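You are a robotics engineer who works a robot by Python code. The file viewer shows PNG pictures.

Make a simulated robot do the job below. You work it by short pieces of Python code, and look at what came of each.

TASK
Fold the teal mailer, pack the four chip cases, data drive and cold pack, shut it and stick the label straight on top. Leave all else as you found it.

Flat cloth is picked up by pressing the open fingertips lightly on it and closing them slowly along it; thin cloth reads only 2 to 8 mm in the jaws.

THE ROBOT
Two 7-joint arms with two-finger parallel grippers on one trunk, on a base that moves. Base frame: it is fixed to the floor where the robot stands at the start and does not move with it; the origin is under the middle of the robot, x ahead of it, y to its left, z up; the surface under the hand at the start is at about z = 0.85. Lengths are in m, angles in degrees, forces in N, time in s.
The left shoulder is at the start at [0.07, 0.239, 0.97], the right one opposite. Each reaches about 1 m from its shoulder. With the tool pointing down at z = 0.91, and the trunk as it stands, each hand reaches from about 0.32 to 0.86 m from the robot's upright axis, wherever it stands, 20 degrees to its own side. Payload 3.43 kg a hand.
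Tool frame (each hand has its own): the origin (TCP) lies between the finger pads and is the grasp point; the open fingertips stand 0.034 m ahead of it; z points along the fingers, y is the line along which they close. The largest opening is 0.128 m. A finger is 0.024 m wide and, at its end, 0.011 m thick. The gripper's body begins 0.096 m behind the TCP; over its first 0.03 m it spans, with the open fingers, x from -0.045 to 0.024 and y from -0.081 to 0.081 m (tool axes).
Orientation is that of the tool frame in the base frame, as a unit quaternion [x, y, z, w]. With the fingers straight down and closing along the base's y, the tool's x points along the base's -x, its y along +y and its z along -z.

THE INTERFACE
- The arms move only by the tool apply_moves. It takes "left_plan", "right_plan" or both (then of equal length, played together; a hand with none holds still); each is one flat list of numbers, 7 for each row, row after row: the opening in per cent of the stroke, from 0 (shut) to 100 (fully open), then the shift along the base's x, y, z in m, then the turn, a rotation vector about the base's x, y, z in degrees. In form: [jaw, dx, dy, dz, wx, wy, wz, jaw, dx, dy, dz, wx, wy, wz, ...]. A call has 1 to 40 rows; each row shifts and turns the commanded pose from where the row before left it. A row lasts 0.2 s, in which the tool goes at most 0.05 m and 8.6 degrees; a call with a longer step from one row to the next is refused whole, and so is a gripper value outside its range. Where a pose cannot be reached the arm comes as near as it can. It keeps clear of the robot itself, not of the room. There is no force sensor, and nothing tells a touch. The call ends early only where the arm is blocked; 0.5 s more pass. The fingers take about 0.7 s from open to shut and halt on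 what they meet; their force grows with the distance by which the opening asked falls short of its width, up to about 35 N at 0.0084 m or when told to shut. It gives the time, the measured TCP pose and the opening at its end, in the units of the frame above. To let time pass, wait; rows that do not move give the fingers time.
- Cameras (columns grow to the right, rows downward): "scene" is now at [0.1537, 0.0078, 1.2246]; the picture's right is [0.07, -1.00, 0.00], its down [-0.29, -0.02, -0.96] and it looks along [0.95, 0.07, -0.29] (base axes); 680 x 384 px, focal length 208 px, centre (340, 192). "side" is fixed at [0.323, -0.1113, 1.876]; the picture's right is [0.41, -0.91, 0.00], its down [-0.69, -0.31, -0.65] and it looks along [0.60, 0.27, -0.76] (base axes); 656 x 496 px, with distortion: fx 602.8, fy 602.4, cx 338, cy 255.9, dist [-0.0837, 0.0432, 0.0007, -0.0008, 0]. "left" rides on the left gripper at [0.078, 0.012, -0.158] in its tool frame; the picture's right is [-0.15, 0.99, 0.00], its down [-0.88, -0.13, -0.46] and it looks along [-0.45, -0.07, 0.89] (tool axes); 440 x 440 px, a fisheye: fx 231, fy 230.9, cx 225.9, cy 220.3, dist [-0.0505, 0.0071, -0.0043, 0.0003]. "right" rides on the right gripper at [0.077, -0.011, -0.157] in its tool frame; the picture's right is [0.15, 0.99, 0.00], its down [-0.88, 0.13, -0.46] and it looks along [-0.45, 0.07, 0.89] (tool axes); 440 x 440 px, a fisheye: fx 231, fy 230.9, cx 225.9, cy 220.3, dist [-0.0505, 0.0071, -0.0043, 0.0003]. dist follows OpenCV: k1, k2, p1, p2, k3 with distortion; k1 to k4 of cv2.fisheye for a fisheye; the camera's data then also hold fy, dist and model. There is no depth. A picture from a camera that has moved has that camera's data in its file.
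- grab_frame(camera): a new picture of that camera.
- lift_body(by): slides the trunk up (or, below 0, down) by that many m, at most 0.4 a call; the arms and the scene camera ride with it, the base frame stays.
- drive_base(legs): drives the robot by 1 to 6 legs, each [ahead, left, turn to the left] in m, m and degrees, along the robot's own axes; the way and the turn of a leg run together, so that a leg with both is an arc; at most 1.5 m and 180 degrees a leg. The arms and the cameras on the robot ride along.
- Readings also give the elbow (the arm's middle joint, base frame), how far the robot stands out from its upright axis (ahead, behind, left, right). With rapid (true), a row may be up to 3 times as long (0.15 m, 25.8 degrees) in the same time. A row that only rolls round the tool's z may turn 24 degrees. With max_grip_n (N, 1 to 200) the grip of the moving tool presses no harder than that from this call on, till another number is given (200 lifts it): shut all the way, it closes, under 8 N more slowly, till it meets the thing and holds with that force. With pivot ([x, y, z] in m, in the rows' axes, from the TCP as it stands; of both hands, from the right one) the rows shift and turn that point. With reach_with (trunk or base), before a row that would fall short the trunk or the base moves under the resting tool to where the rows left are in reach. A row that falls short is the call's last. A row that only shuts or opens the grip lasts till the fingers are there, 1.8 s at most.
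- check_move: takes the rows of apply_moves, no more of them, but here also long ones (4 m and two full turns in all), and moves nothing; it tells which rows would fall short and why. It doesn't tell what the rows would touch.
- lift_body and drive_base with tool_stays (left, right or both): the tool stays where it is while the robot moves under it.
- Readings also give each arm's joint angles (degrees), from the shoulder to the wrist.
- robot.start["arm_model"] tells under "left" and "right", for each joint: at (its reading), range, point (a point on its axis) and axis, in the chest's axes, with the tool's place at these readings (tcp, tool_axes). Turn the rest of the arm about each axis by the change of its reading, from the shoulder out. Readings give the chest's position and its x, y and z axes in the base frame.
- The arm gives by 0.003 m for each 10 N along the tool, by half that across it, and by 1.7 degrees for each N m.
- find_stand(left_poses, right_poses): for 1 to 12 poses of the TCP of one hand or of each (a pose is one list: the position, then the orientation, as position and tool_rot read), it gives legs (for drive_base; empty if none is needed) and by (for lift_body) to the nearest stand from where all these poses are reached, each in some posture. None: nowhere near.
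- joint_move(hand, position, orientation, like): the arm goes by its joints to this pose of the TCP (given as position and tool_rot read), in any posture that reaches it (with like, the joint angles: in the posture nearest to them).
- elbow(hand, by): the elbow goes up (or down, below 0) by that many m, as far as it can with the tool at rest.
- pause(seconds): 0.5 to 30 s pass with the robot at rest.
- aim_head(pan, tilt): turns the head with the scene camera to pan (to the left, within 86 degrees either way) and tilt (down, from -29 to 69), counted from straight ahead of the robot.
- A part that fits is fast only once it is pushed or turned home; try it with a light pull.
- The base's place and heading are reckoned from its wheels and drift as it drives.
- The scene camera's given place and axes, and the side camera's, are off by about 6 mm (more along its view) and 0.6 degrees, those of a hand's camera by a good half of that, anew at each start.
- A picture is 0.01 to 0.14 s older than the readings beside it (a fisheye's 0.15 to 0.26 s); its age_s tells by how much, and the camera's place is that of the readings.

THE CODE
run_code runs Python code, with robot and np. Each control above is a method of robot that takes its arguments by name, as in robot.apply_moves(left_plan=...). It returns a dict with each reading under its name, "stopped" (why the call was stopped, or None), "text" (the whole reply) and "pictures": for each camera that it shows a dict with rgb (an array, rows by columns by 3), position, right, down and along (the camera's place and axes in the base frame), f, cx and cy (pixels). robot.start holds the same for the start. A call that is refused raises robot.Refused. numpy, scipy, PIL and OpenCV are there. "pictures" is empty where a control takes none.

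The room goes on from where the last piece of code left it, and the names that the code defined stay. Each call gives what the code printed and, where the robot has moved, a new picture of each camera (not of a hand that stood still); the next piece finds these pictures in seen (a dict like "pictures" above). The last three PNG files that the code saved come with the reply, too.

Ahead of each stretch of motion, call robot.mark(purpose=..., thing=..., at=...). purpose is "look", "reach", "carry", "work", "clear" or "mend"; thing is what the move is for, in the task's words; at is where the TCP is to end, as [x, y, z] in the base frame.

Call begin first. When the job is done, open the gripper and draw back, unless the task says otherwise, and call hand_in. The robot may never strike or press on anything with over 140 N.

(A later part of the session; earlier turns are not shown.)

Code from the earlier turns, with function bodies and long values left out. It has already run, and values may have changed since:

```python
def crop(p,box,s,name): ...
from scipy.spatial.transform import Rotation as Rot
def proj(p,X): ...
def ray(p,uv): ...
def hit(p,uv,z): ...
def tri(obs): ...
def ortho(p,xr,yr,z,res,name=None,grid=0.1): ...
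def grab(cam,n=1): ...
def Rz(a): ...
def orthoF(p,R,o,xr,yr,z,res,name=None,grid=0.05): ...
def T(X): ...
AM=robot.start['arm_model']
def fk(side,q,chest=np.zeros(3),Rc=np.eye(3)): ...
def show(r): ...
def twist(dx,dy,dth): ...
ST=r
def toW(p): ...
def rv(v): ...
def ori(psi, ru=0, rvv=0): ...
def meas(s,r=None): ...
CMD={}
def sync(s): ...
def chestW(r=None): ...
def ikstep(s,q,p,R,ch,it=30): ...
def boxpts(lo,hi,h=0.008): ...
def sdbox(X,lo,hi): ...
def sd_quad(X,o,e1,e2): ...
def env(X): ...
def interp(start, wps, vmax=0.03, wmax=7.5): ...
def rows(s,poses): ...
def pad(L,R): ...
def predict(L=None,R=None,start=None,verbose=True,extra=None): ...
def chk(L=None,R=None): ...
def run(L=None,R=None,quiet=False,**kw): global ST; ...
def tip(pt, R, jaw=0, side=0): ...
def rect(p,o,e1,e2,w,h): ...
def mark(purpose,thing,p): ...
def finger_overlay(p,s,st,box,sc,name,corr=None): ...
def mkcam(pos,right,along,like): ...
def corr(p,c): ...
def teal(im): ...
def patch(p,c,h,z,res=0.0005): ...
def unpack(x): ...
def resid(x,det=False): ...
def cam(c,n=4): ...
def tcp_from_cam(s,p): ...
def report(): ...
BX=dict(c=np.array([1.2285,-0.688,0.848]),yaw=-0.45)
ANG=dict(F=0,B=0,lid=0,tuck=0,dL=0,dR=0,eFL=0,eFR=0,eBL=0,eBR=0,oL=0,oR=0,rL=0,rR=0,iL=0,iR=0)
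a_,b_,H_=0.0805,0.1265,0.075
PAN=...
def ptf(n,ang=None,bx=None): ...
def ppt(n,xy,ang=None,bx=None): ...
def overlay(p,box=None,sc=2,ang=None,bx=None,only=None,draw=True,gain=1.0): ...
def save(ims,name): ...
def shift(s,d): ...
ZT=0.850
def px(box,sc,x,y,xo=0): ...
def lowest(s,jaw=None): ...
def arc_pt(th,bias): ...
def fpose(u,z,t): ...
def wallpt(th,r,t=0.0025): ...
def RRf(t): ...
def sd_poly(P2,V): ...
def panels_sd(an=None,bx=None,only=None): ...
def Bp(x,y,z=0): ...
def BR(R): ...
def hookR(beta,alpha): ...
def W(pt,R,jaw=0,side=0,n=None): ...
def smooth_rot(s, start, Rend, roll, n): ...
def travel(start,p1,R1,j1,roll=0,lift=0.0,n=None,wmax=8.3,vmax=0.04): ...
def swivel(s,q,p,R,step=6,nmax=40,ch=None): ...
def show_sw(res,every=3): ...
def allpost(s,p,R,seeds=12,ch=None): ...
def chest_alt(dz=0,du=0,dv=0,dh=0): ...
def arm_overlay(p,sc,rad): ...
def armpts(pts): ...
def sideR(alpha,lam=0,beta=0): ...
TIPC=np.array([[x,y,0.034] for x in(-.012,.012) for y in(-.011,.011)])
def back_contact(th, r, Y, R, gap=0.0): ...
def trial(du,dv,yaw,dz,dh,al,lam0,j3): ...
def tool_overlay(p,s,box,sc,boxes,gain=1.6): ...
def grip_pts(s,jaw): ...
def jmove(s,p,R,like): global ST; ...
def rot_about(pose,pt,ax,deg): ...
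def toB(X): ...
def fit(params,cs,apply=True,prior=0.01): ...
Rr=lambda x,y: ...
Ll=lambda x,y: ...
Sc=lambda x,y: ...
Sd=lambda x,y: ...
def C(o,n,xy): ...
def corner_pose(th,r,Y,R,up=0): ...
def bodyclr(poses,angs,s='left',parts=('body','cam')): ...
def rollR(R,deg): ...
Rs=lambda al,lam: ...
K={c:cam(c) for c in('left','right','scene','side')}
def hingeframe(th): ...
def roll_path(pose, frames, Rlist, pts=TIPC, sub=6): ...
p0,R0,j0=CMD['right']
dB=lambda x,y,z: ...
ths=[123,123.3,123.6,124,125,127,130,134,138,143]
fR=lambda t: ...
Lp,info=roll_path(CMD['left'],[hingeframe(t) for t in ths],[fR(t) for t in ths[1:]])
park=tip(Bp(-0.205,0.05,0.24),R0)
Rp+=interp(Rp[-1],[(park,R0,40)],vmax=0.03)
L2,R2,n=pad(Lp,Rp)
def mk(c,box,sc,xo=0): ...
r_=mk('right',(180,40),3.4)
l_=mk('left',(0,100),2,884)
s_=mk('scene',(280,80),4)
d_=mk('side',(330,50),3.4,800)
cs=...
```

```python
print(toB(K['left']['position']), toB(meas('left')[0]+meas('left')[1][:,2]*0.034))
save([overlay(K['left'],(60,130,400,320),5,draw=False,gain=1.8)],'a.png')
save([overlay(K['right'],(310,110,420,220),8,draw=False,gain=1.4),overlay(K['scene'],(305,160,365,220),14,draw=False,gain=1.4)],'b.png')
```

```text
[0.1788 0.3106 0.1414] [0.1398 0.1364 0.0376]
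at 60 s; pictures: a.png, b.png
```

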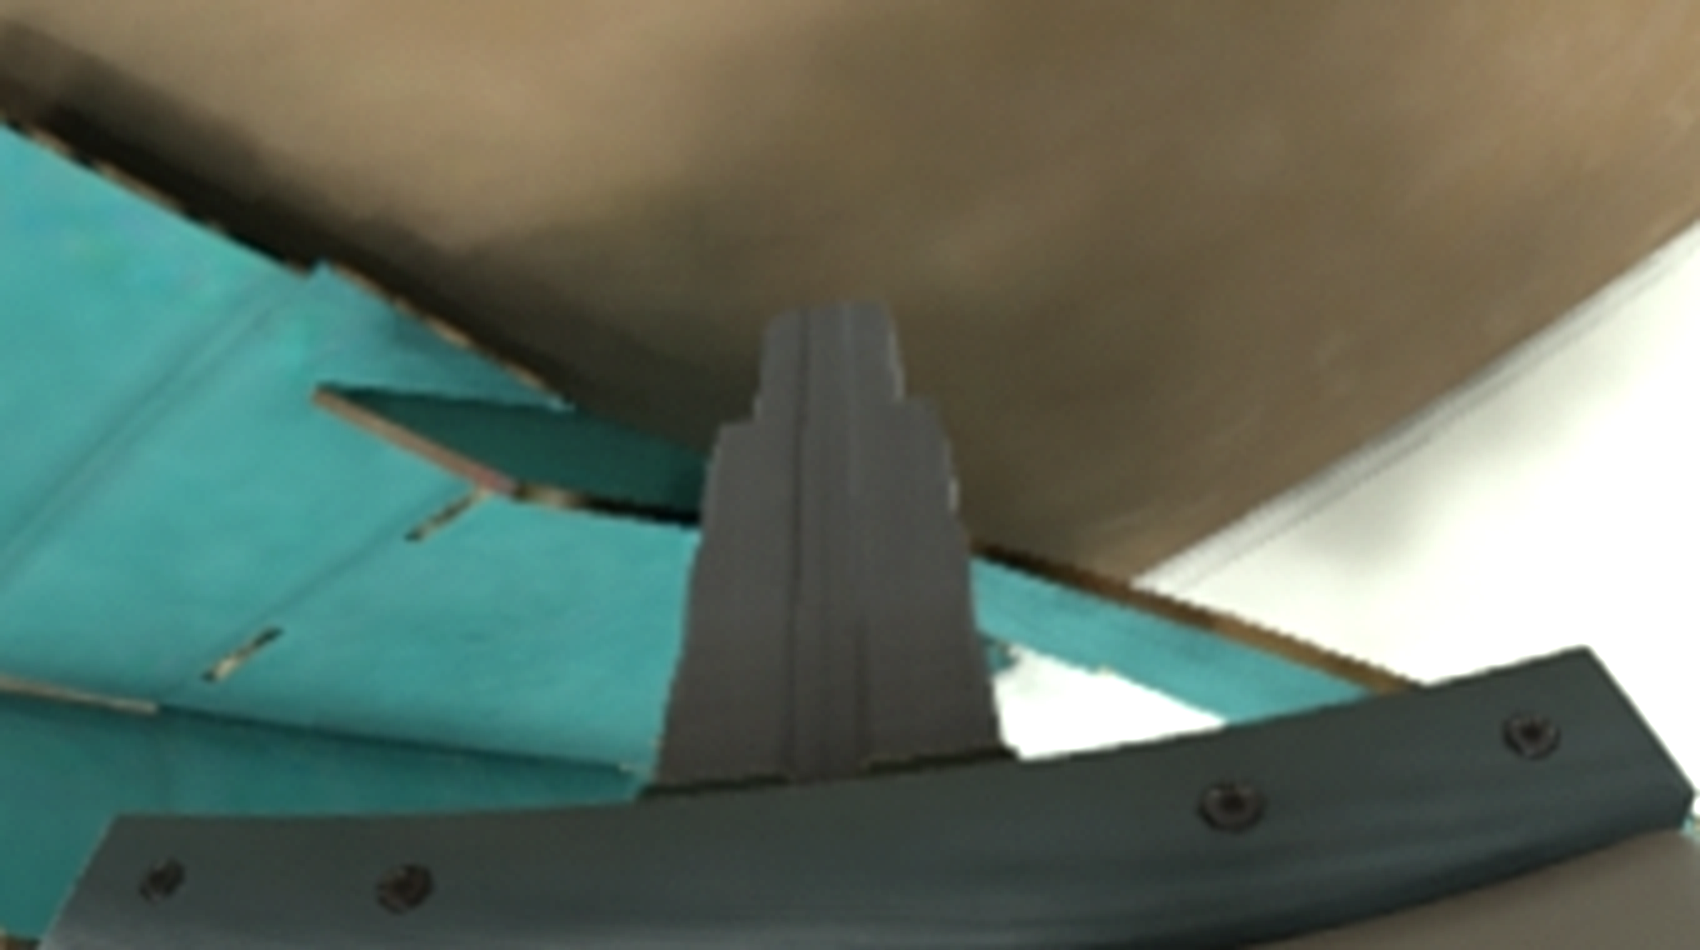

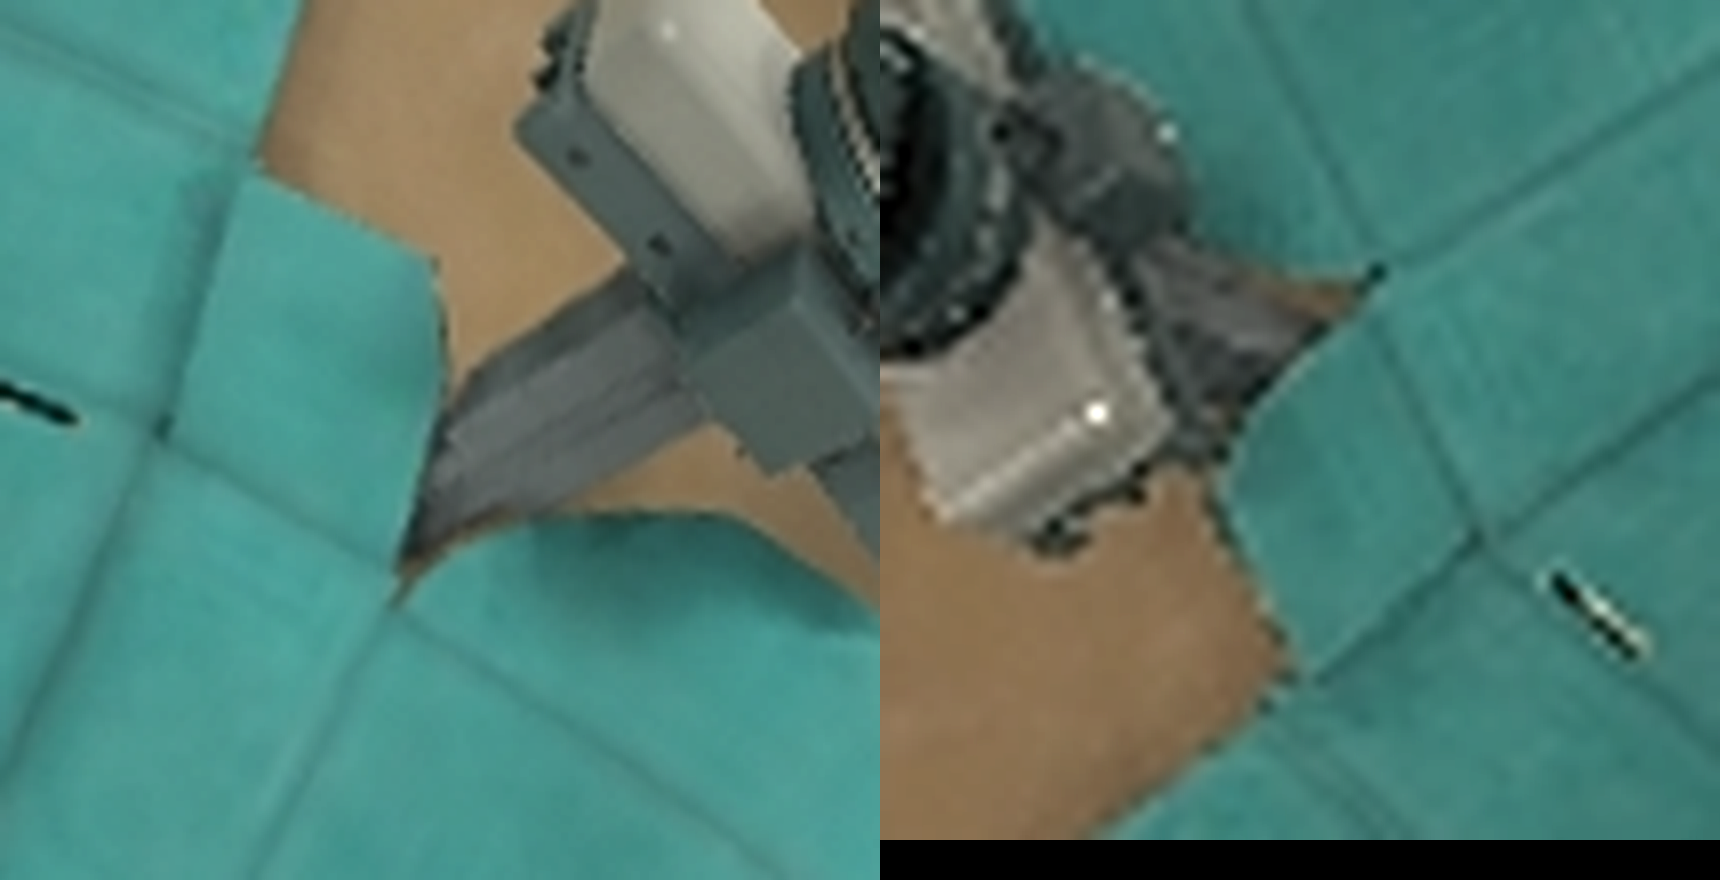

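```python
cs[11]=C(l_(1130,216),'eBL',(.084,.2005)); cs.append(C(l_(1208,257),'eBL',(.14,.2005))); cs.append(C(r_(552,311),'eBL',(.084,.2005)))
fit(['x','y','z','yaw','rx','ry','B','lid','eBL','eBR','dL','dR','F','oL','oR'],cs)
print(ppt('iL',[(-.076,.282),(.076,.282)]),ppt('iR',[(-.076,-.282),(.076,-.282)]),ppt('base',PAN['base'][3]))
save([overlay(K['right'],(180,40,440,340),3.4,gain=1.3),overlay(K['left'],(0,100,440,340),2,gain=1.5)],'a.png')
```

```text
x 1131.8±0.7, y -737.8±0.4, z 854.0±0.9, yaw -2.7±0.2, rx 2.3±0.3, ry 1.5±0.5, B 49.6±1.0, lid -0.0±3.7, eBL 14.2±0.9, eBR 2.0±4.1, dL -3.7±8.9, dR 2.1±7.4, F 68.9±1.6, oL -0.1±0.6, oR -3.8±1.9 
 res [-0.1  0.2  0.2  1.6  0.7  0.3  0.6  0.3  0.3  0.2 -0.2  2.   0.   0.6
 -0.5 -0.2 -0.2  0.8 -1.4  0.2 -1.6 -0.4 -4.1 -0.7 -1.4 -0.2 -0.7 -0.2
 -0.1 -1.1  0.5 -0.6  0.2  0.4  0.1  0.1  0.4  0.6 -0.2 -0.2 -0.6 -0.4
 -0.8 -1.1  2.4  0.5 -0.1  0.1  0.  -1.1  0.2 -0.9  0.4 -0.5 -0.  -0.4
  0.3  0.9 -0.1 -0.4  0.8  0.1 -2.7  0.3]
[[ 1.0694 -0.4528  0.8667]
 [ 1.2212 -0.4599  0.8628]] [[ 1.0423 -1.015   0.8345]
 [ 1.1941 -1.0221  0.8306]] [[ 1.0454 -0.8603  0.851 ]
 [ 1.2062 -0.8678  0.8469]
 [ 1.2183 -0.6153  0.8569]
 [ 1.0575 -0.6078  0.861 ]]
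at 60 s; pictures: a.png
```

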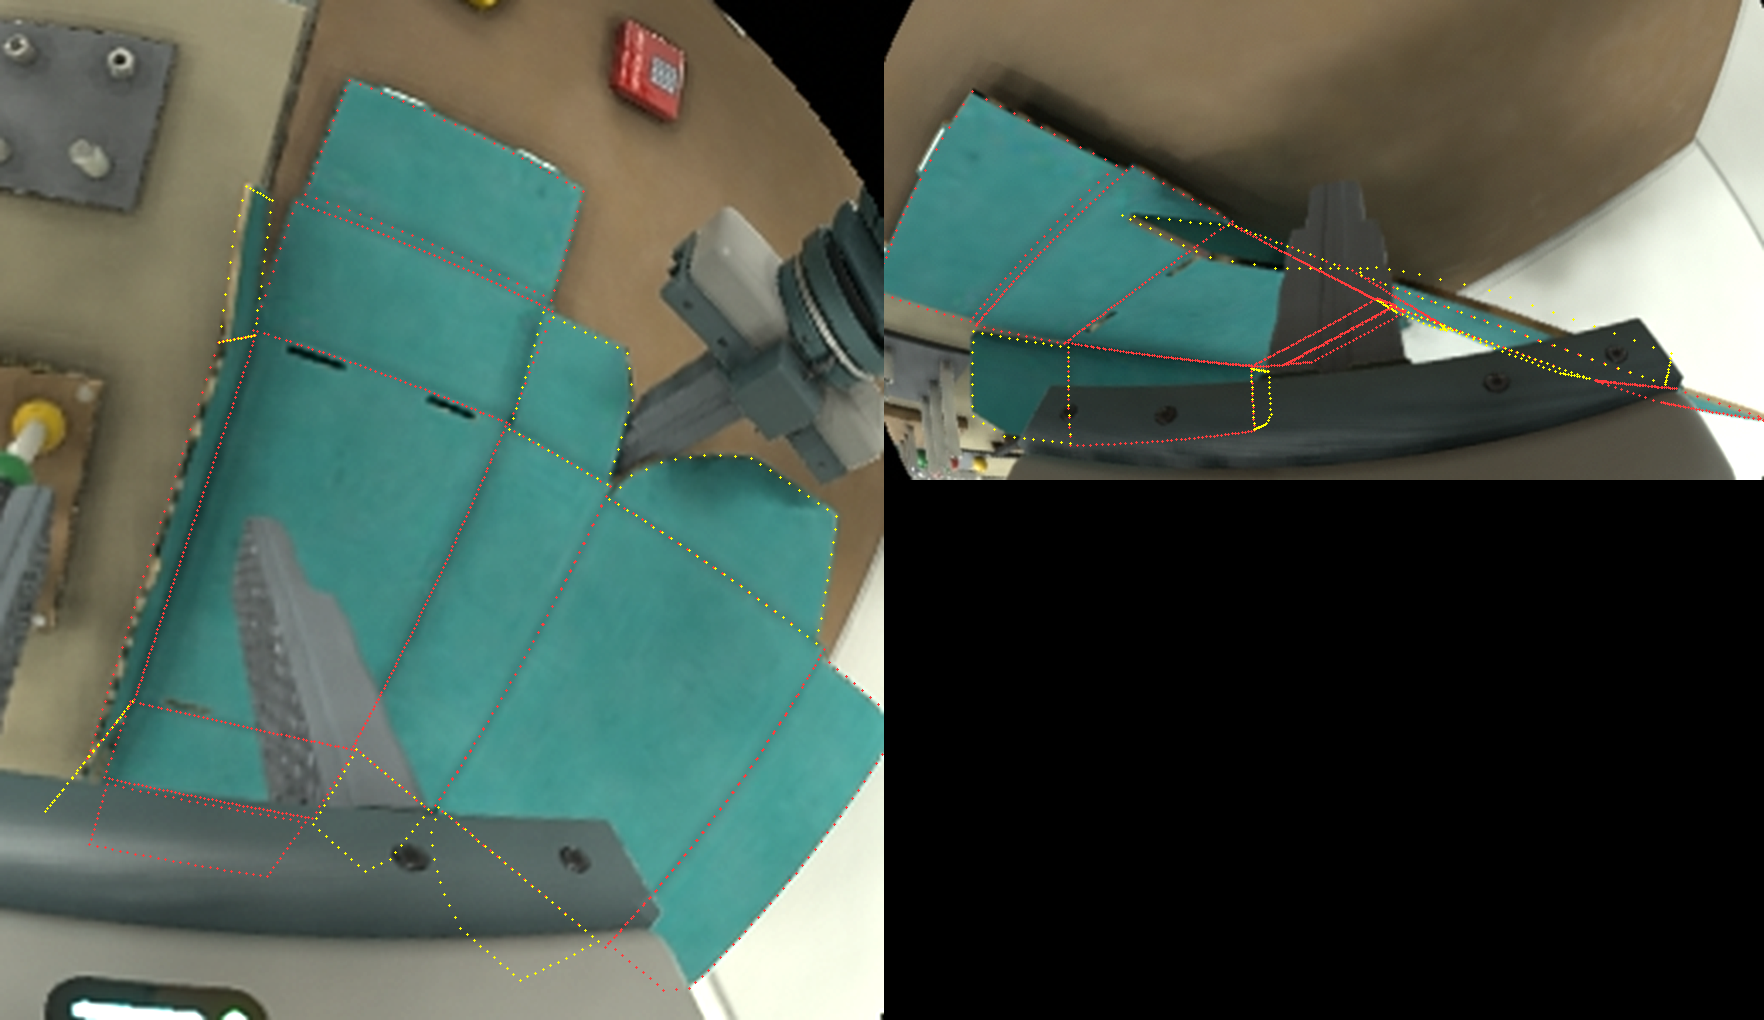

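```python
BXt=dict(BX); BXt['c']=BX['c'].copy(); ANGt=dict(ANG)   # tilted state as it is now
BX.update(rx=0,ry=0,tilt=np.eye(3)); BX['c']=np.array([1.1325,-0.737,0.8505]); ANG.update(B=51,lid=0,eBL=8,eBR=0,dL=-4,dR=0,F=72,oL=0,oR=0)
def hf(th,c=None,yaw=None):
    c=BX['c'] if c is None else np.asarray(c); Q=Rz(np.radians(BX['yaw'] if yaw is None else yaw)); a=np.radians(th)
    return c+Q@[a_,0,0], Q@np.stack([[np.cos(a),0,np.sin(a)],[0,1.,0],[-np.sin(a),0,np.cos(a)]],1)
def lead_pose(fr,q,R,pts=TIPC):
    o,A=fr; i=np.argmax((pts@R.T)@A[:,2]); return (o+A@np.array(q)-R@pts[i],R,0),i
def clr(s,pose,an=None,bx=None,parts=('fp','fm','body','cam'),only=None):
    f=panels_sd(dict(ANG,**(an or {})),bx,only); p,R,j=pose; o={}
    for k,v in grip_pts(s,j).items():
        if k in parts:
            for n,d in f(v@R.T+p).items(): o[n]=min(o.get(n,9),d.min())
    return o
def armok(s,q0,pose,ch=None):
    q,e,pts=ikstep(s,q0,pose[0],pose[1],ch or chestW(),60); ap,ar=armpts(pts); c={k:(v-ar).min() for k,v in env(ap).items()}
    rng=np.array(AM[s]['range']); return q,e,c,np.minimum(q-rng[:,0],rng[:,1]-q).min()
q0=np.array(ST['left_joint angles']); res=[]
for al in (25,32,39,46):
  for beta in (0,8,16,24):
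    for lam in (0,12,24):
      for ro in (0,22,45):
        R=rollR(sideR(al,lam,beta),ro); pose,i=lead_pose(hf(51),(0.056,0.108,-0.0015),R)
        c=clr('left',pose,only=['eBL','dL','lid']); 
        if min(c.values())<0.002: continue
        low=min((v@R.T+pose[0])[:,2].min() for v in grip_pts('left',0).values())-ZT
        q,e,ca,m=armok('left',q0,pose)
        res.append((al,beta,lam,ro,i,round(c['eBL'],3),round(c['dL'],3),round(low,3),np.round(q).astype(int).tolist(),round(e,4),round(ca['sign'],3),round(m)))
for r in res: print(r)
```

```text
(25, 16, 24, 0, np.int64(0), np.float64(0.002), np.float64(0.011), np.float64(-0.029), [74, 32, -116, 87, -136, -21, -129], np.float64(0.0), np.float64(0.003), 28)
(25, 16, 24, 22, np.int64(0), np.float64(0.002), np.float64(0.011), np.float64(-0.023), [70, 33, -109, 86, -151, -18, -139], np.float64(0.0), np.float64(-0.015), 13)
(25, 16, 24, 45, np.int64(0), np.float64(0.002), np.float64(0.008), np.float64(-0.013), [68, 34, -104, 86, -164, -17, -151], np.float64(0.0), np.float64(-0.026), 0)
(25, 24, 12, 0, np.int64(0), np.float64(0.003), np.float64(0.009), np.float64(-0.016), [80, 29, -124, 85, -139, -24, -135], np.float64(0.0), np.float64(0.034), 23)
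(25, 24, 12, 22, np.int64(0), np.float64(0.003), np.float64(0.008), np.float64(-0.008), [77, 31, -116, 84, -154, -22, -145], np.float64(0.0), np.float64(0.017), 10)
(25, 24, 12, 45, np.int64(0), np.float64(0.003), np.float64(0.005), np.float64(0.01), [75, 32, -112, 84, -164, -21, -159], np.float64(0.0), np.float64(0.008), 0)
(25, 24, 24, 0, np.int64(0), np.float64(0.005), np.float64(0.012), np.float64(-0.04), [79, 26, -128, 79, -134, -37, -128], np.float64(0.0), np.float64(0.027), 19)
(25, 24, 24, 22, np.int64(0), np.float64(0.005), np.float64(0.012), np.float64(-0.032), [75, 29, -118, 78, -148, -33, -140], np.float64(0.0), np.float64(0.005), 16)
(25, 24, 24, 45, np.int64(0), np.float64(0.005), np.float64(0.01), np.float64(-0.023), [70, 31, -109, 78, -164, -31, -152], np.float64(0.0), np.float64(-0.017), 0)
(32, 16, 24, 0, np.int64(0), np.float64(0.002), np.float64(0.007), np.float64(-0.005), [85, 27, -130, 87, -128, -23, -128], np.float64(0.0), np.float64(0.058), 17)
(32, 16, 24, 22, np.int64(0), np.float64(0.002), np.float64(0.007), np.float64(0.0), [81, 29, -123, 86, -142, -20, -139], np.float64(0.0), np.float64(0.043), 22)
(32, 16, 24, 45, np.int64(0), np.float64(0.002), np.float64(0.005), np.float64(0.009), [79, 31, -117, 86, -158, -18, -149], np.float64(0.0), np.float64(0.029), 6)
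(32, 24, 24, 0, np.int64(0), np.float64(0.004), np.float64(0.007), np.float64(-0.016), [87, 22, -139, 79, -129, -38, -126], np.float64(0.0), np.float64(0.068), 8)
(32, 24, 24, 22, np.int64(0), np.float64(0.004), np.float64(0.008), np.float64(-0.009), [84, 25, -131, 78, -142, -34, -139], np.float64(0.0), np.float64(0.051), 16)
(32, 24, 24, 45, np.int64(0), np.float64(0.004), np.float64(0.008), np.float64(0.0), [80, 28, -121, 78, -157, -31, -152], np.float64(0.0), np.float64(0.033), 7)
(39, 24, 24, 22, np.int64(0), np.float64(0.003), np.float64(0.003), np.float64(0.014), [91, 19, -142, 78, -137, -36, -138], np.float64(0.0), np.float64(0.091), 5)
at 60 s; pictures: none, as the robot has not moved
```

```python
res=[]
for Y in (0.104,0.110):
 for r in (0.05,0.058):
  for al in (32,36,40):
   for beta in (8,16,24):
    for lam in (0,8,16):
      for ro in (22,38):
        R=rollR(sideR(al,lam,beta),ro); pose,i=lead_pose(hf(51),(r,Y,-0.0015),R)
        low=min((v@R.T+pose[0])[:,2].min() for v in grip_pts('left',0).values())-ZT
        if low<0.018: continue
        X=np.vstack([v@R.T+pose[0] for k,v in grip_pts('left',0).items()])
        o,A=hf(51); Q=(X-o)@A   # r,Y,n
        m_=(Q[:,0]<0.073)&(Q[:,1]>0.124)&(Q[:,1]<0.2); ear=np.degrees(np.arctan2(Q[m_,2]+0.0015,Q[m_,1]-0.124)).max()
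        wl=Q[(Q[:,1]<0.124),2].max()
        c=clr('left',pose,only=['dL','lid'])
        q,e,ca,m=armok('left',q0,pose)
        if ear<20 and min(c.values())>0.002 and ca['sign']>0.035 and m>8:
            res.append((Y,r,al,beta,lam,ro,int(i),round(float(ear)),round(float(wl),4),round(float(c['dL']),3),round(float(low),3),np.round(q).astype(int).tolist(),round(float(ca['sign']),3),round(m)))
for r in sorted(res,key=lambda r:r[7])[:25]: print(r)
```

```text
Traceback (most recent call last):
  File "code72", line 14, in <module>
    m_=(Q[:,0]<0.073)&(Q[:,1]>0.124)&(Q[:,1]<0.2); ear=np.degrees(np.arctan2(Q[m_,2]+0.0015,Q[m_,1]-0.124)).max()
                                                       ~~~~~~~~~~~~~~~~~~~~~~~~~~~~~~~~~~~~~~~~~~~~~~~~~~~~~~~~^^
ValueError: zero-size array to reduction operation maximum which has no identity
at 60 s; pictures: none, as the robot has not moved
```

```python
res=[]
for Y in (0.104,0.110):
 for r in (0.05,0.058):
  for al in (32,36,40):
   for beta in (8,16,24):
    for lam in (0,8,16):
      for ro in (22,38):
        R=rollR(sideR(al,lam,beta),ro); pose,i=lead_pose(hf(51),(r,Y,-0.0015),R)
        low=min((v@R.T+pose[0])[:,2].min() for v in grip_pts('left',0).values())-ZT
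        if low<0.018: continue
        X=np.vstack([v@R.T+pose[0] for k,v in grip_pts('left',0).items()])
        o,A=hf(51); Q=(X-o)@A   # r,Y,n
        m_=(Q[:,0]<0.073)&(Q[:,1]>0.124)&(Q[:,1]<0.2); ear=np.degrees(np.arctan2(Q[m_,2]+0.0015,Q[m_,1]-0.124)).max() if m_.any() else -90
        wl=Q[(Q[:,1]<0.124),2].max()
        c=clr('left',pose,only=['dL','lid'])
        q,e,ca,m=armok('left',q0,pose)
        if ear<25 and min(c.values())>0.001 and ca['sign']>0.035 and m>8:
            res.append((Y,r,al,beta,lam,ro,int(i),round(float(ear)),round(float(wl),4),round(float(c['dL']),3),round(float(low),3),np.round(q).astype(int).tolist(),round(float(ca['sign']),3),round(m)))
for r in sorted(res,key=lambda r:r[7])[:25]: print(r)
```

```text
(0.104, 0.058, 32, 24, 16, 38, 0, -47, -0.0015, 0.003, 0.018, [83, 27, -124, 82, -154, -24, -151], 0.052, 10)
(0.11, 0.058, 32, 24, 16, 38, 0, -37, -0.0015, 0.005, 0.018, [83, 28, -124, 83, -155, -24, -151], 0.052, 9)
(0.11, 0.058, 36, 24, 16, 38, 0, -33, -0.0015, 0.002, 0.025, [88, 25, -131, 83, -150, -24, -151], 0.078, 14)
(0.11, 0.058, 32, 24, 8, 22, 0, -9, -0.0015, 0.001, 0.024, [87, 28, -127, 88, -147, -17, -147], 0.069, 17)
(0.11, 0.05, 36, 24, 16, 38, 0, -3, -0.0015, 0.004, 0.019, [87, 25, -130, 83, -151, -23, -152], 0.072, 13)
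(0.11, 0.05, 32, 16, 8, 22, 0, 21, -0.0003, 0.002, 0.018, [80, 32, -116, 95, -154, -2, -143], 0.038, 10)
at 60 s; pictures: none, as the robot has not moved
```

```python
RK0=rollR(sideR(35,16,24),36)
K0,i=lead_pose(hf(51),(0.056,0.110,-0.0015-0.005),RK0)
qa=np.array(ST['left_joint angles']); ch=chestW()
qb,e,ca,m=armok('left',qa,K0); print(np.round(qb),e,ca['sign'],m)
def jpath(s,qa,qb,pa,pb,n,bulge=None,jaw=None):
    # orientation from joint interpolation, fingertip on a straight line plus a bulge
    out=[]; ta=pa[0]+pa[1][:,2]*0.034; tb=pb[0]+pb[1][:,2]*0.034; ch=chestW()
    Ea=pa[1]@fk(s,qa,*ch)[1].T; Eb=pb[1]@fk(s,qb,*ch)[1].T
    for k in range(1,n+1):
        u=k/n; R=fk(s,qa+(qb-qa)*u,*ch)[1]; R=Rot.from_rotvec(Rot.from_matrix(Ea).as_rotvec()*(1-u)+Rot.from_matrix(Eb).as_rotvec()*u).as_matrix()@R
        t=ta+(tb-ta)*u+(bulge(u) if bulge else 0); out.append((t-R[:,2]*0.034,R,pa[2]+(pb[2]-pa[2])*u))
    return out
L1=jpath('left',qa,qb,CMD['left'],K0,8,lambda u:BR(np.array([0.016,0.022,-0.002]))*np.sin(np.pi*u**0.7))
for ps in L1:
    a=clr('left',ps,only=['eBL','dL','lid','B','oL']); b=clr('left',ps,an=ANGt,bx=BXt,only=['eBL','dL','lid','B'])
    print({k:round(float(v),3) for k,v in a.items()},{k:round(float(v),3) for k,v in b.items()},round(min((v@ps[1].T+ps[0])[:,2].min() for v in grip_pts('left',0).values())-ZT,3))
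# right hand: two fingers spread along Y on the inner wall panel, leaning to the front
def pressR(psi,tilt): return BR(rv([0,-tilt,0])@ori(psi))
for psi in (0,180):
    RP=pressR(psi,32); g=RP[:,2]; low=np.array([0.012,0,0.034]) if (RP@[1,0,0])[2]<0 else np.array([-0.012,0,0.034])
    pR=Bp(-0.04,0.249,0.0015+0.03)-RP@low
    R1=travel(CMD['right'],pR,RP,32,roll=0,lift=0.02)
    print('psi',psi); _=predict(L1,R1,extra=panels_sd(only=['F','eFL','iL','oL','dL','tuck']))
```

```text
[  87.   26. -130.   82. -150.  -25. -150.] 8.618550507498002e-06 0.06973432350743294 13.6064315117913
{'eBL': 0.012, 'dL': 0.001, 'lid': 0.029, 'B': 0.023, 'oL': 0.066} {'eBL': 0.011, 'dL': 0.005, 'lid': 0.032, 'B': 0.026} 0.028
{'eBL': 0.017, 'dL': 0.007, 'lid': 0.033, 'B': 0.027, 'oL': 0.068} {'eBL': 0.018, 'dL': 0.011, 'lid': 0.036, 'B': 0.03} 0.026
{'eBL': 0.019, 'dL': 0.01, 'lid': 0.032, 'B': 0.027, 'oL': 0.068} {'eBL': 0.022, 'dL': 0.014, 'lid': 0.035, 'B': 0.03} 0.025
{'eBL': 0.018, 'dL': 0.012, 'lid': 0.029, 'B': 0.023, 'oL': 0.066} {'eBL': 0.022, 'dL': 0.015, 'lid': 0.031, 'B': 0.026} 0.024
{'eBL': 0.016, 'dL': 0.011, 'lid': 0.023, 'B': 0.018, 'oL': 0.064} {'eBL': 0.019, 'dL': 0.014, 'lid': 0.026, 'B': 0.021} 0.022
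{'eBL': 0.012, 'dL': 0.01, 'lid': 0.018, 'B': 0.012, 'oL': 0.06} {'eBL': 0.014, 'dL': 0.013, 'lid': 0.021, 'B': 0.014} 0.022
{'eBL': 0.008, 'dL': 0.009, 'lid': 0.013, 'B': 0.008, 'oL': 0.056} {'eBL': 0.01, 'dL': 0.012, 'lid': 0.016, 'B': 0.01} 0.021
{'eBL': 0.007, 'dL': 0.005, 'lid': 0.01, 'B': 0.005, 'oL': 0.054} {'eBL': 0.008, 'dL': 0.01, 'lid': 0.012, 'B': 0.006} 0.02
psi 0
rows 13 close: {'lbody:table': (0.023, 12), 'lfp:dL': (0.001, 0), 'lfm:dL': (0.008, 12), 'lbody:dL': (0.005, 12), 'r:pegs': (0.057, 12)}
  left q [  87.   25. -130.   82. -150.  -25. -151.] elbow [ 1.424 -0.188  1.23 ] ikerr 0.0
  right q [  70.   34. -101.  140. -148.   78.   71.] elbow [ 0.801 -0.772  1.135] ikerr 0.0001
psi 180
rows 11 close: {'lbody:table': (0.023, 10), 'lfp:dL': (0.001, 0), 'lfm:dL': (0.008, 10), 'lbody:dL': (0.005, 10), 'r:model': (0.059, 2), 'r:pegs': (0.056, 10)}
  left q [  87.   25. -130.   82. -150.  -25. -151.] elbow [ 1.424 -0.188  1.23 ] ikerr 0.0
  right q [  81.   31. -114.  140. -149.   72.  -99.] elbow [ 0.833 -0.778  1.197] ikerr 0.0
at 60 s; pictures: none, as the robot has not moved
```

```python
print(np.array(AM['right']['range']).T)
def pressP(x,y,dz,tilt,psi=180,c=None,yaw=None,jaw=32):
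    c=BX['c'] if c is None else np.asarray(c); Q=Rz(np.radians(BX['yaw'] if yaw is None else yaw)); R=Q@rv([0,-tilt,0])@ori(psi)
    low=np.array([0.012,0,0.034]) if (R@[1,0,0])[2]<0 else np.array([-0.012,0,0.034])
    return (c+Q@[x,y,0.0015+dz]-R@low,R,jaw)
def slerp(Ra,Rb,u): return Rot.from_rotvec(Rot.from_matrix(Rb@Ra.T).as_rotvec()*u).as_matrix()@Ra
c0=BX['c'].copy(); c1=np.array([1.228,-0.705,0.8505])
def foldplan(c0,c1,tilt0,tilt1,lamE,alE,th0=51,start=None):
    RK1=rollR(sideR(42,8,4),28); RK2=Rs(alE,lamE)
    st=start or lead_pose(hf(th0,c0),(0.056,0.110,-0.0015),RK0)[0]
    ths=[th0,55,60,66,72,78,84,90,97,104,111,118,125,132,139,146,153,159,164,168]; n1=7
    us=[min(1,k/n1) for k in range(len(ths))]; us=[u*u*(3-2*u)*0.5+u*0.5 for u in us]
    fr=[hf(t,c0+(c1-c0)*u) for t,u in zip(ths,us)]
    Rl=[slerp(RK0,RK1,k/n1) if k<=n1 else slerp(RK1,RK2,(k-n1)/(len(ths)-1-n1)) for k in range(1,len(ths))]
    Lp,info=roll_path(st,fr,Rl)
    Rp=[pressP(-0.04,0.249,0,tilt0+(tilt1-tilt0)*u,c=c0+(c1-c0)*u) for u in us[1:]]
    return ths[1:],us[1:],Lp,Rp,info
s1=predict(L1,travel(CMD['right'],*pressP(-0.04,0.249,0.0,20),lift=0.02))
for tilt1,lamE,alE in ((20,6,55),(28,6,55),(28,0,55)):
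    ths,us,Lp,Rp,info=foldplan(c0,c1,20,tilt1,lamE,alE)
    print('tilt',tilt1,'lam',lamE); _=predict(Lp,Rp,start=s1)
    o={}
    for t,u,lp,rp in zip(ths,us,Lp,Rp):
        bx=dict(BX,c=c0+(c1-c0)*u); an=dict(B=t-2,eBL=0)
        for s,ps in(('left',lp),('right',rp)):
            for k,v in clr(s,ps,an,bx,only=['dL','lid','tuck','eFL','F']+(['eBL'] if s=='right' else [])).items():
                if v<o.get(s[0]+k,(9,))[0]: o[s[0]+k]=(round(float(v),3),t)
    print('  ',o,info[0],info[7],info[-1])
```

```text
[[ -66.  -23. -147.    2. -164. -115. -172.]
 [ 170.  147.  147.  144.  164.  115.  172.]]
rows 11 close: {'lbody:table': (0.023, 10), 'r:model': (0.054, 2)}
  left q [  87.   25. -130.   82. -150.  -25. -151.] elbow [ 1.424 -0.188  1.23 ] ikerr 0.0
  right q [  83.   26. -113.  132. -133.   69. -105.] elbow [ 0.867 -0.767  1.207] ikerr 0.0
tilt 20 lam 6
rows 19 close: {'lbody:table': (0.035, 0), 'hands': (0.028, 18)}
  left q [  98.   23. -132.  103. -129.   22. -138.] elbow [ 1.419 -0.203  1.303] ikerr 0.0
  right q [  83.   15. -110.  118. -126.   67. -108.] elbow [ 0.944 -0.723  1.208] ikerr 0.0
   {'ldL': (0.001, 55), 'llid': (0.004, 55), 'ltuck': (0.063, 55), 'leFL': (0.116, 168), 'lF': (0.118, 168), 'rdL': (-0.0, 139), 'rlid': (0.061, 132), 'rtuck': (0.065, 132), 'reFL': (0.05, 55), 'rF': (0.073, 168), 'reBL': (0.042, 168)} [ 0.056   0.11   -0.0015] [ 0.056   0.11   -0.0015] [ 0.0375  0.1253 -0.0015]
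tilt 28 lam 6
rows 19 close: {'lbody:table': (0.035, 0), 'r:pegs': (0.05, 3), 'hands': (0.048, 18)}
  left q [  98.   23. -132.  103. -129.   22. -138.] elbow [ 1.419 -0.203  1.303] ikerr 0.0
  right q [  80.   18. -110.  123. -139.   68. -103.] elbow [ 0.923 -0.733  1.186] ikerr 0.0001
   {'ldL': (0.001, 55), 'llid': (0.004, 55), 'ltuck': (0.063, 55), 'leFL': (0.116, 168), 'lF': (0.118, 168), 'rdL': (0.0, 146), 'rlid': (0.061, 139), 'rtuck': (0.065, 139), 'reFL': (0.04, 90), 'rF': (0.067, 90), 'reBL': (0.043, 168)} [ 0.056   0.11   -0.0015] [ 0.056   0.11   -0.0015] [ 0.0375  0.1253 -0.0015]
tilt 28 lam 0
rows 19 close: {'lbody:table': (0.035, 0), 'r:pegs': (0.05, 3), 'hands': (0.032, 18)}
  left q [  95.   24. -127.  106. -135.   32. -137.] elbow [ 1.422 -0.199  1.284] ikerr 0.0
  right q [  80.   18. -110.  123. -139.   68. -103.] elbow [ 0.923 -0.733  1.186] ikerr 0.0001
   {'ldL': (0.001, 55), 'llid': (0.004, 55), 'ltuck': (0.063, 55), 'leFL': (0.103, 168), 'lF': (0.112, 168), 'rdL': (0.0, 146), 'rlid': (0.061, 139), 'rtuck': (0.065, 139), 'reFL': (0.04, 90), 'rF': (0.067, 90), 'reBL': (0.043, 168)} [ 0.056   0.11   -0.0015] [ 0.056   0.11   -0.0015] [ 0.0376  0.1255 -0.0015]
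at 60 s; pictures: none, as the robot has not moved
```

```python
def pressP(x,y,dz,tilt,psi=180,c=None,yaw=None,jaw=32,dy=-18):
    c=BX['c'] if c is None else np.asarray(c); Q=Rz(np.radians(BX['yaw'] if yaw is None else yaw)); R=Q@rv([0,0,dy])@rv([0,-tilt,0])@ori(psi)
    low=np.array([0.012,0,0.034]) if (R@[1,0,0])[2]<0 else np.array([-0.012,0,0.034])
    return (c+Q@[x,y,0.0015+dz]-R@low,R,jaw)
hov=pressP(-0.036,0.246,0.028,20)
R1=travel(CMD['right'],*hov,lift=0.03)
s1=predict(L1,R1,extra=panels_sd(only=['F','eFL','iL','oL','dL','tuck']))
ths,us,Lp,Rp,info=foldplan(c0,c1,20,26,3,60); _=predict(Lp,Rp,start=s1)
print(min(clr('right',rp,dict(B=t-2),dict(BX,c=c0+(c1-c0)*u),only=['dL'])['dL'] for t,u,rp in zip(ths,us,Rp)),info[-1])
t=chk(L1,R1)
if 'every row' in t:
    mark('mend','teal mailer: back wall',K0[0]); run(L1,R1)
```

```text
rows 9 close: {'lbody:table': (0.023, 8), 'lfp:dL': (0.001, 0), 'lfm:dL': (0.008, 8), 'lbody:dL': (0.005, 8)}
  left q [  87.   25. -130.   82. -150.  -25. -151.] elbow [ 1.424 -0.188  1.23 ] ikerr 0.0
  right q [  87.   22. -113.  134. -130.   77.  -83.] elbow [ 0.897 -0.756  1.234] ikerr 0.0
rows 19 close: {'lbody:table': (0.035, 0), 'r:pegs': (0.055, 3), 'hands': (0.047, 18)}
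  left q [ 102.   17. -137.  102. -122.   22. -139.] elbow [ 1.397 -0.238  1.336] ikerr 0.0
  right q [  82.   12. -112.  121. -136.   76.  -82.] elbow [ 0.961 -0.708  1.2  ] ikerr 0.0
0.01143338984919437 [ 0.0381  0.1259 -0.0015]
check: every row is in reach
t 62.9
  left p [ 1.2885 -0.6143  0.8978] dev [-1.  -0.7 -1. ] cam [ 0.9  0.  -2.5] deg [-0.   0.  -0.1] open 0.0 q [  87   26 -130   83 -150  -24 -152] el [ 1.42 -0.18  1.23]
  right p [ 1.1082 -0.4883  0.9146] dev [ 0.4  1.1 -1.5] cam [ 2.2  0.3 -1.8] deg [0.3 0.1 0.1] open 0.0408 q [  87   22 -112  134 -130   77  -83] el [ 0.9  -0.75  1.24]
at 63 s; pictures: scene, right, left, side
```

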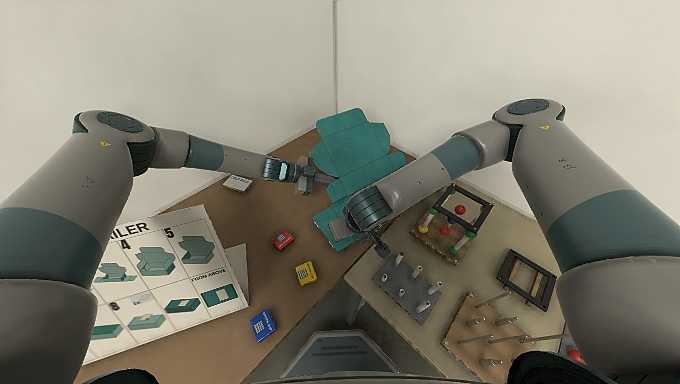

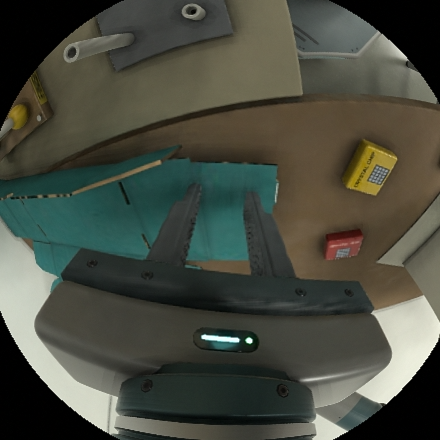

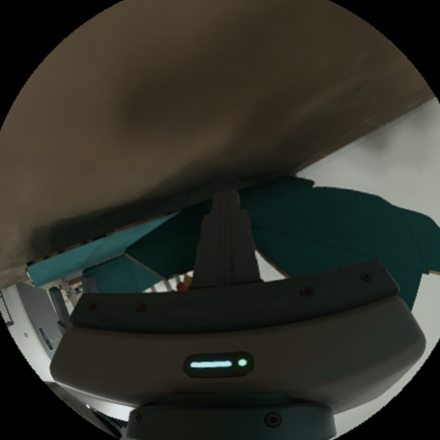

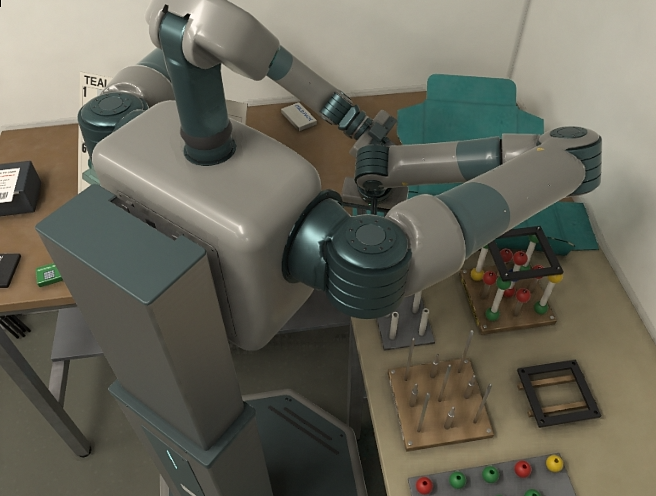

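```python
def look(n=3):
    for c in ['scene','side','left','right']: K[c]=cam(c,n)
look()
save([overlay(K['right'],(0,110,320,300),3,gain=1.4),overlay(K['left'],(0,140,440,320),2,gain=2.2)],'a.png')
save([overlay(K['scene'],(280,80,480,280),4,gain=1.3),overlay(K['side'],(350,60,610,280),3.4,gain=1.3)],'b.png')
```

```text
at 63 s; pictures: a.png, b.png
```

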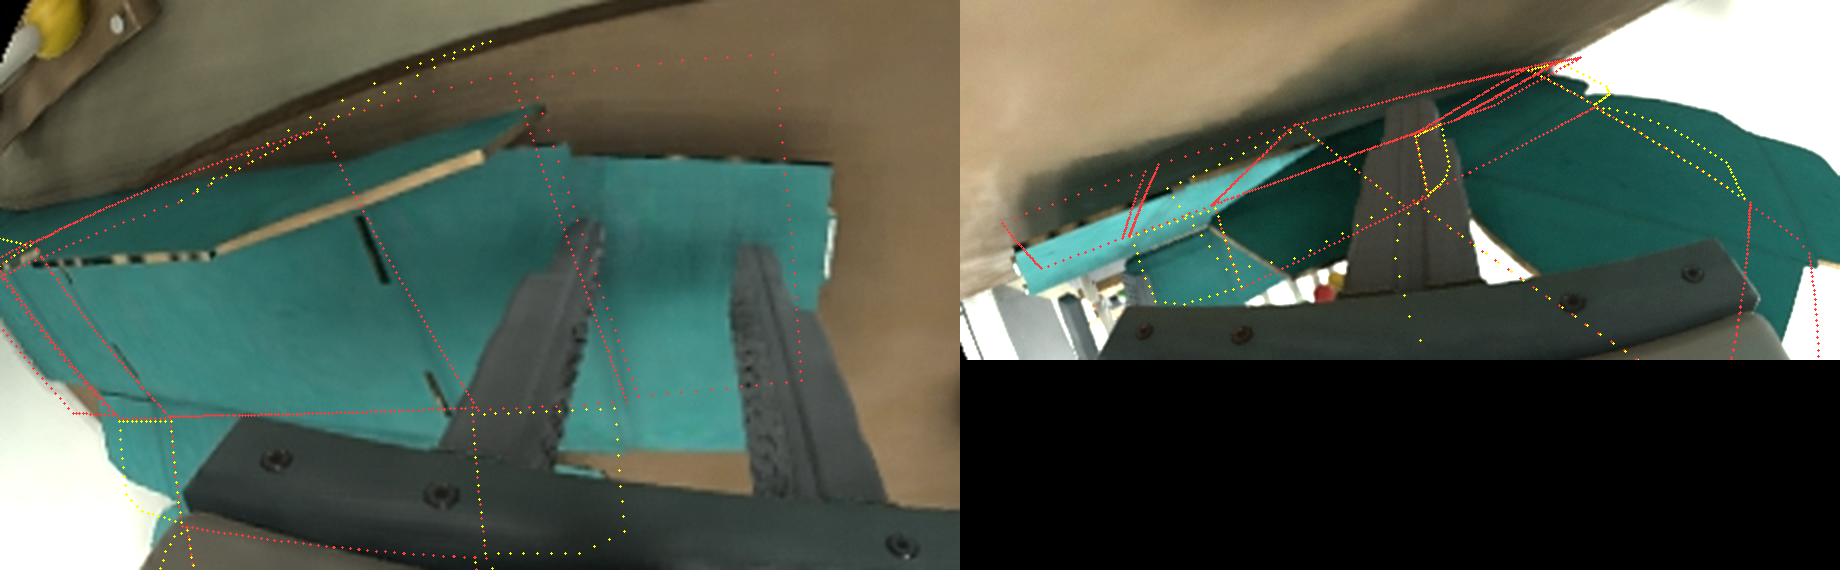

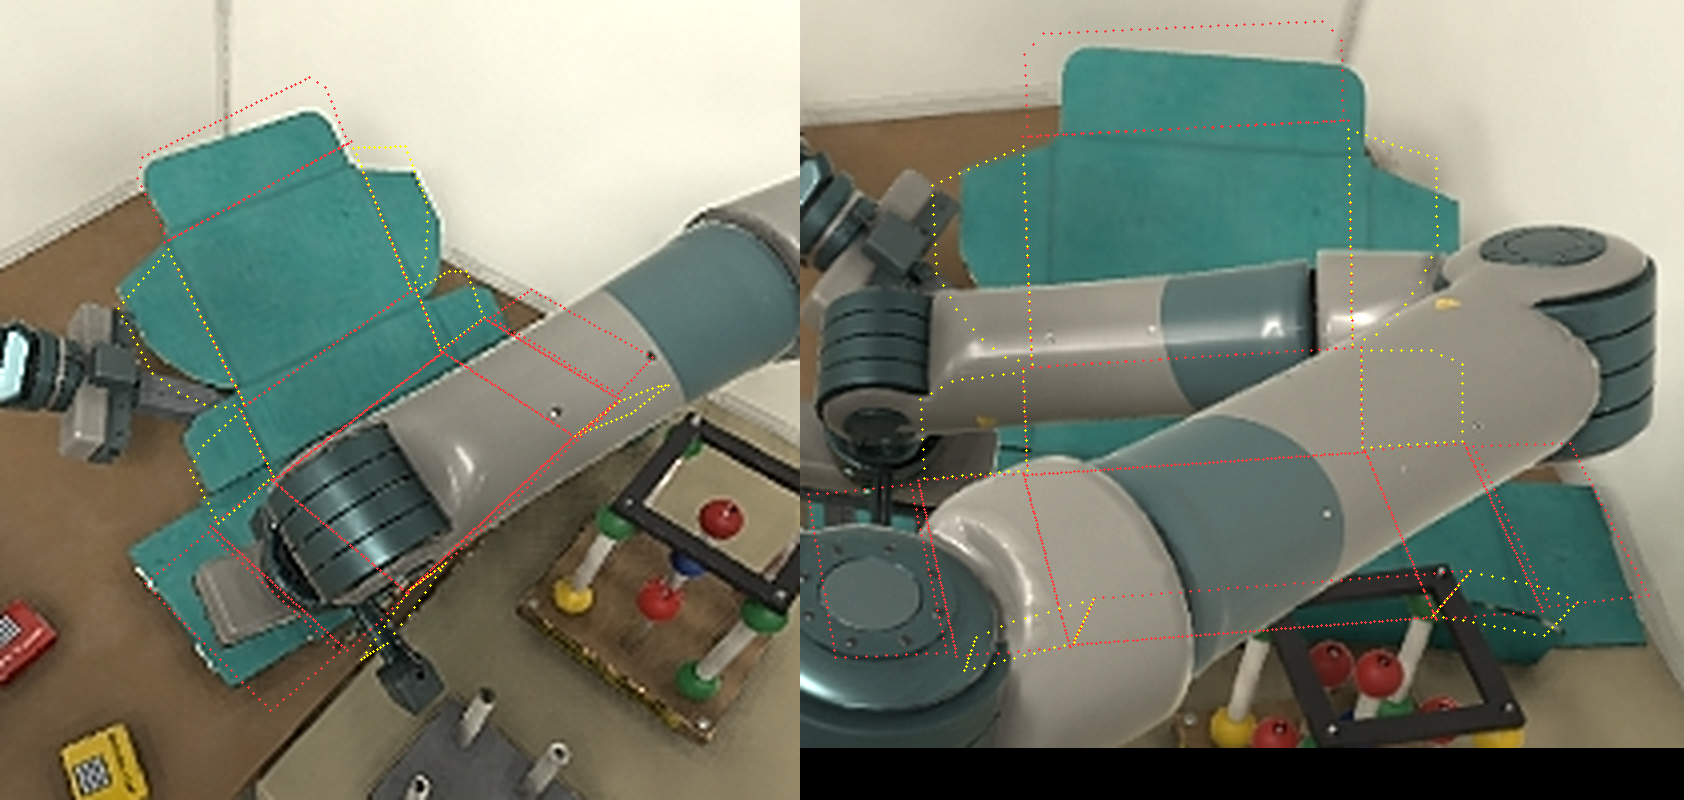

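```python
r_=mk('right',(0,110),3); l_=mk('left',(0,140),2,960); s_=mk('scene',(280,80),4); d_=mk('side',(350,60),3.4,800)
cs=[C(r_(830,165),'iL',(-.076,.282)),C(r_(569,146),'oL',(-.0825,.2025)),C(r_(374,250),'base',(-.043,.122)),C(r_(438,393),'base',(.043,.122)),C(r_(122,360),'base',(.043,-.122)),C(r_(50,380),'iR',(.076,-.282)),
C(r_(540,106),'eFL',(-.084,.2005)),
C(l_(1015,254),'iL',(.076,.282)),C(l_(1031,292),'iL',(-.076,.282)),C(l_(1210,229),'eBL',(.084,.2005)),C(l_(1287,278),'eBL',(.14,.2005)),
C(s_(130,550),'iL',(.076,.282)),C(s_(232,686),'iL',(-.076,.282)),C(s_(416,172),'dR',(.287,-.182)),C(s_(115,291),'dL',(.287,.182)),C(s_(184,428),'eBL',(.14,.2005)),C(s_(491,291),'eBR',(.14,-.2005)),
C(d_(962,175),'dL',(.287,.182)),C(d_(1459,203),'dR',(.287,-.182)),C(d_(1594,487),'iR',(.076,-.282)),C(d_(1646,644),'iR',(-.076,-.282)),C(d_(1058,139),'lid',(.3165,.1135)),C(d_(1366,154),'lid',(.3165,-.1135))]
fit(['x','y','z','yaw','rx','ry','B','lid','eBL','eBR','dL','dR','F','oL','oR','eFL'],cs)
print(ppt('iL',[(-.076,.282),(.076,.282)]),ppt('iR',[(-.076,-.282),(.076,-.282)]),ppt('base',PAN['base'][3]),ppt('F',[(-.1555,.124),(-.1555,-.124)]))
save([overlay(K['right'],(0,110,320,300),3,gain=1.4),overlay(K['left'],(0,140,440,320),2,gain=2.2)],'a.png')
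save([overlay(K['scene'],(280,80,480,280),4,gain=1.3),overlay(K['side'],(350,60,610,280),3.4,gain=1.3)],'b.png')
save([overlay(K['left'],(10,150,330,310),5.5,gain=2.6,draw=False)],'c.png')
```

```text
x 1126.3±0.8, y -730.0±0.4, z 857.2±1.1, yaw -10.0±0.2, rx 2.9±0.3, ry -0.2±0.5, B 34.1±1.1, lid 0.7±2.2, eBL 14.1±1.3, eBR 5.6±5.2, dL -13.8±5.7, dR 3.5±4.7, F 87.9±7.4, oL -0.8±0.6, oR 2.2±0.9, eFL -12.9±1.1 
 res [ 0.7 -0.  -1.8 -0.9 -0.4 -1.5 -0.3 -0.4  0.1 -0.5 -2.2 -0.6  0.  -0.
 -0.7 -0.4 -0.8  2.3 -0.3 -0.6  7.6  0.3 -0.7 -0.9 -0.4 -0.3 -0.9 -0.5
 -0.3 -0.1 -0.6  1.5 -0.7 -1.4  0.2 -0.1 -0.5 -1.  -0.9 -0.6 -0.4  0.2
  0.  -1.3 -0.4  0.6]
[[ 1.1002 -0.4394  0.8691]
 [ 1.2499 -0.4657  0.8697]] [[ 1.0027 -0.9945  0.8486]
 [ 1.1524 -1.0208  0.8492]] [[ 1.0251 -0.8405  0.8504]
 [ 1.1837 -0.8684  0.851 ]
 [ 1.2274 -0.6195  0.8639]
 [ 1.0688 -0.5917  0.8633]] [[ 1.0648 -0.5974  0.938 ]
 [ 1.0219 -0.8413  0.9254]]
at 63 s; pictures: a.png, b.png, c.png
```

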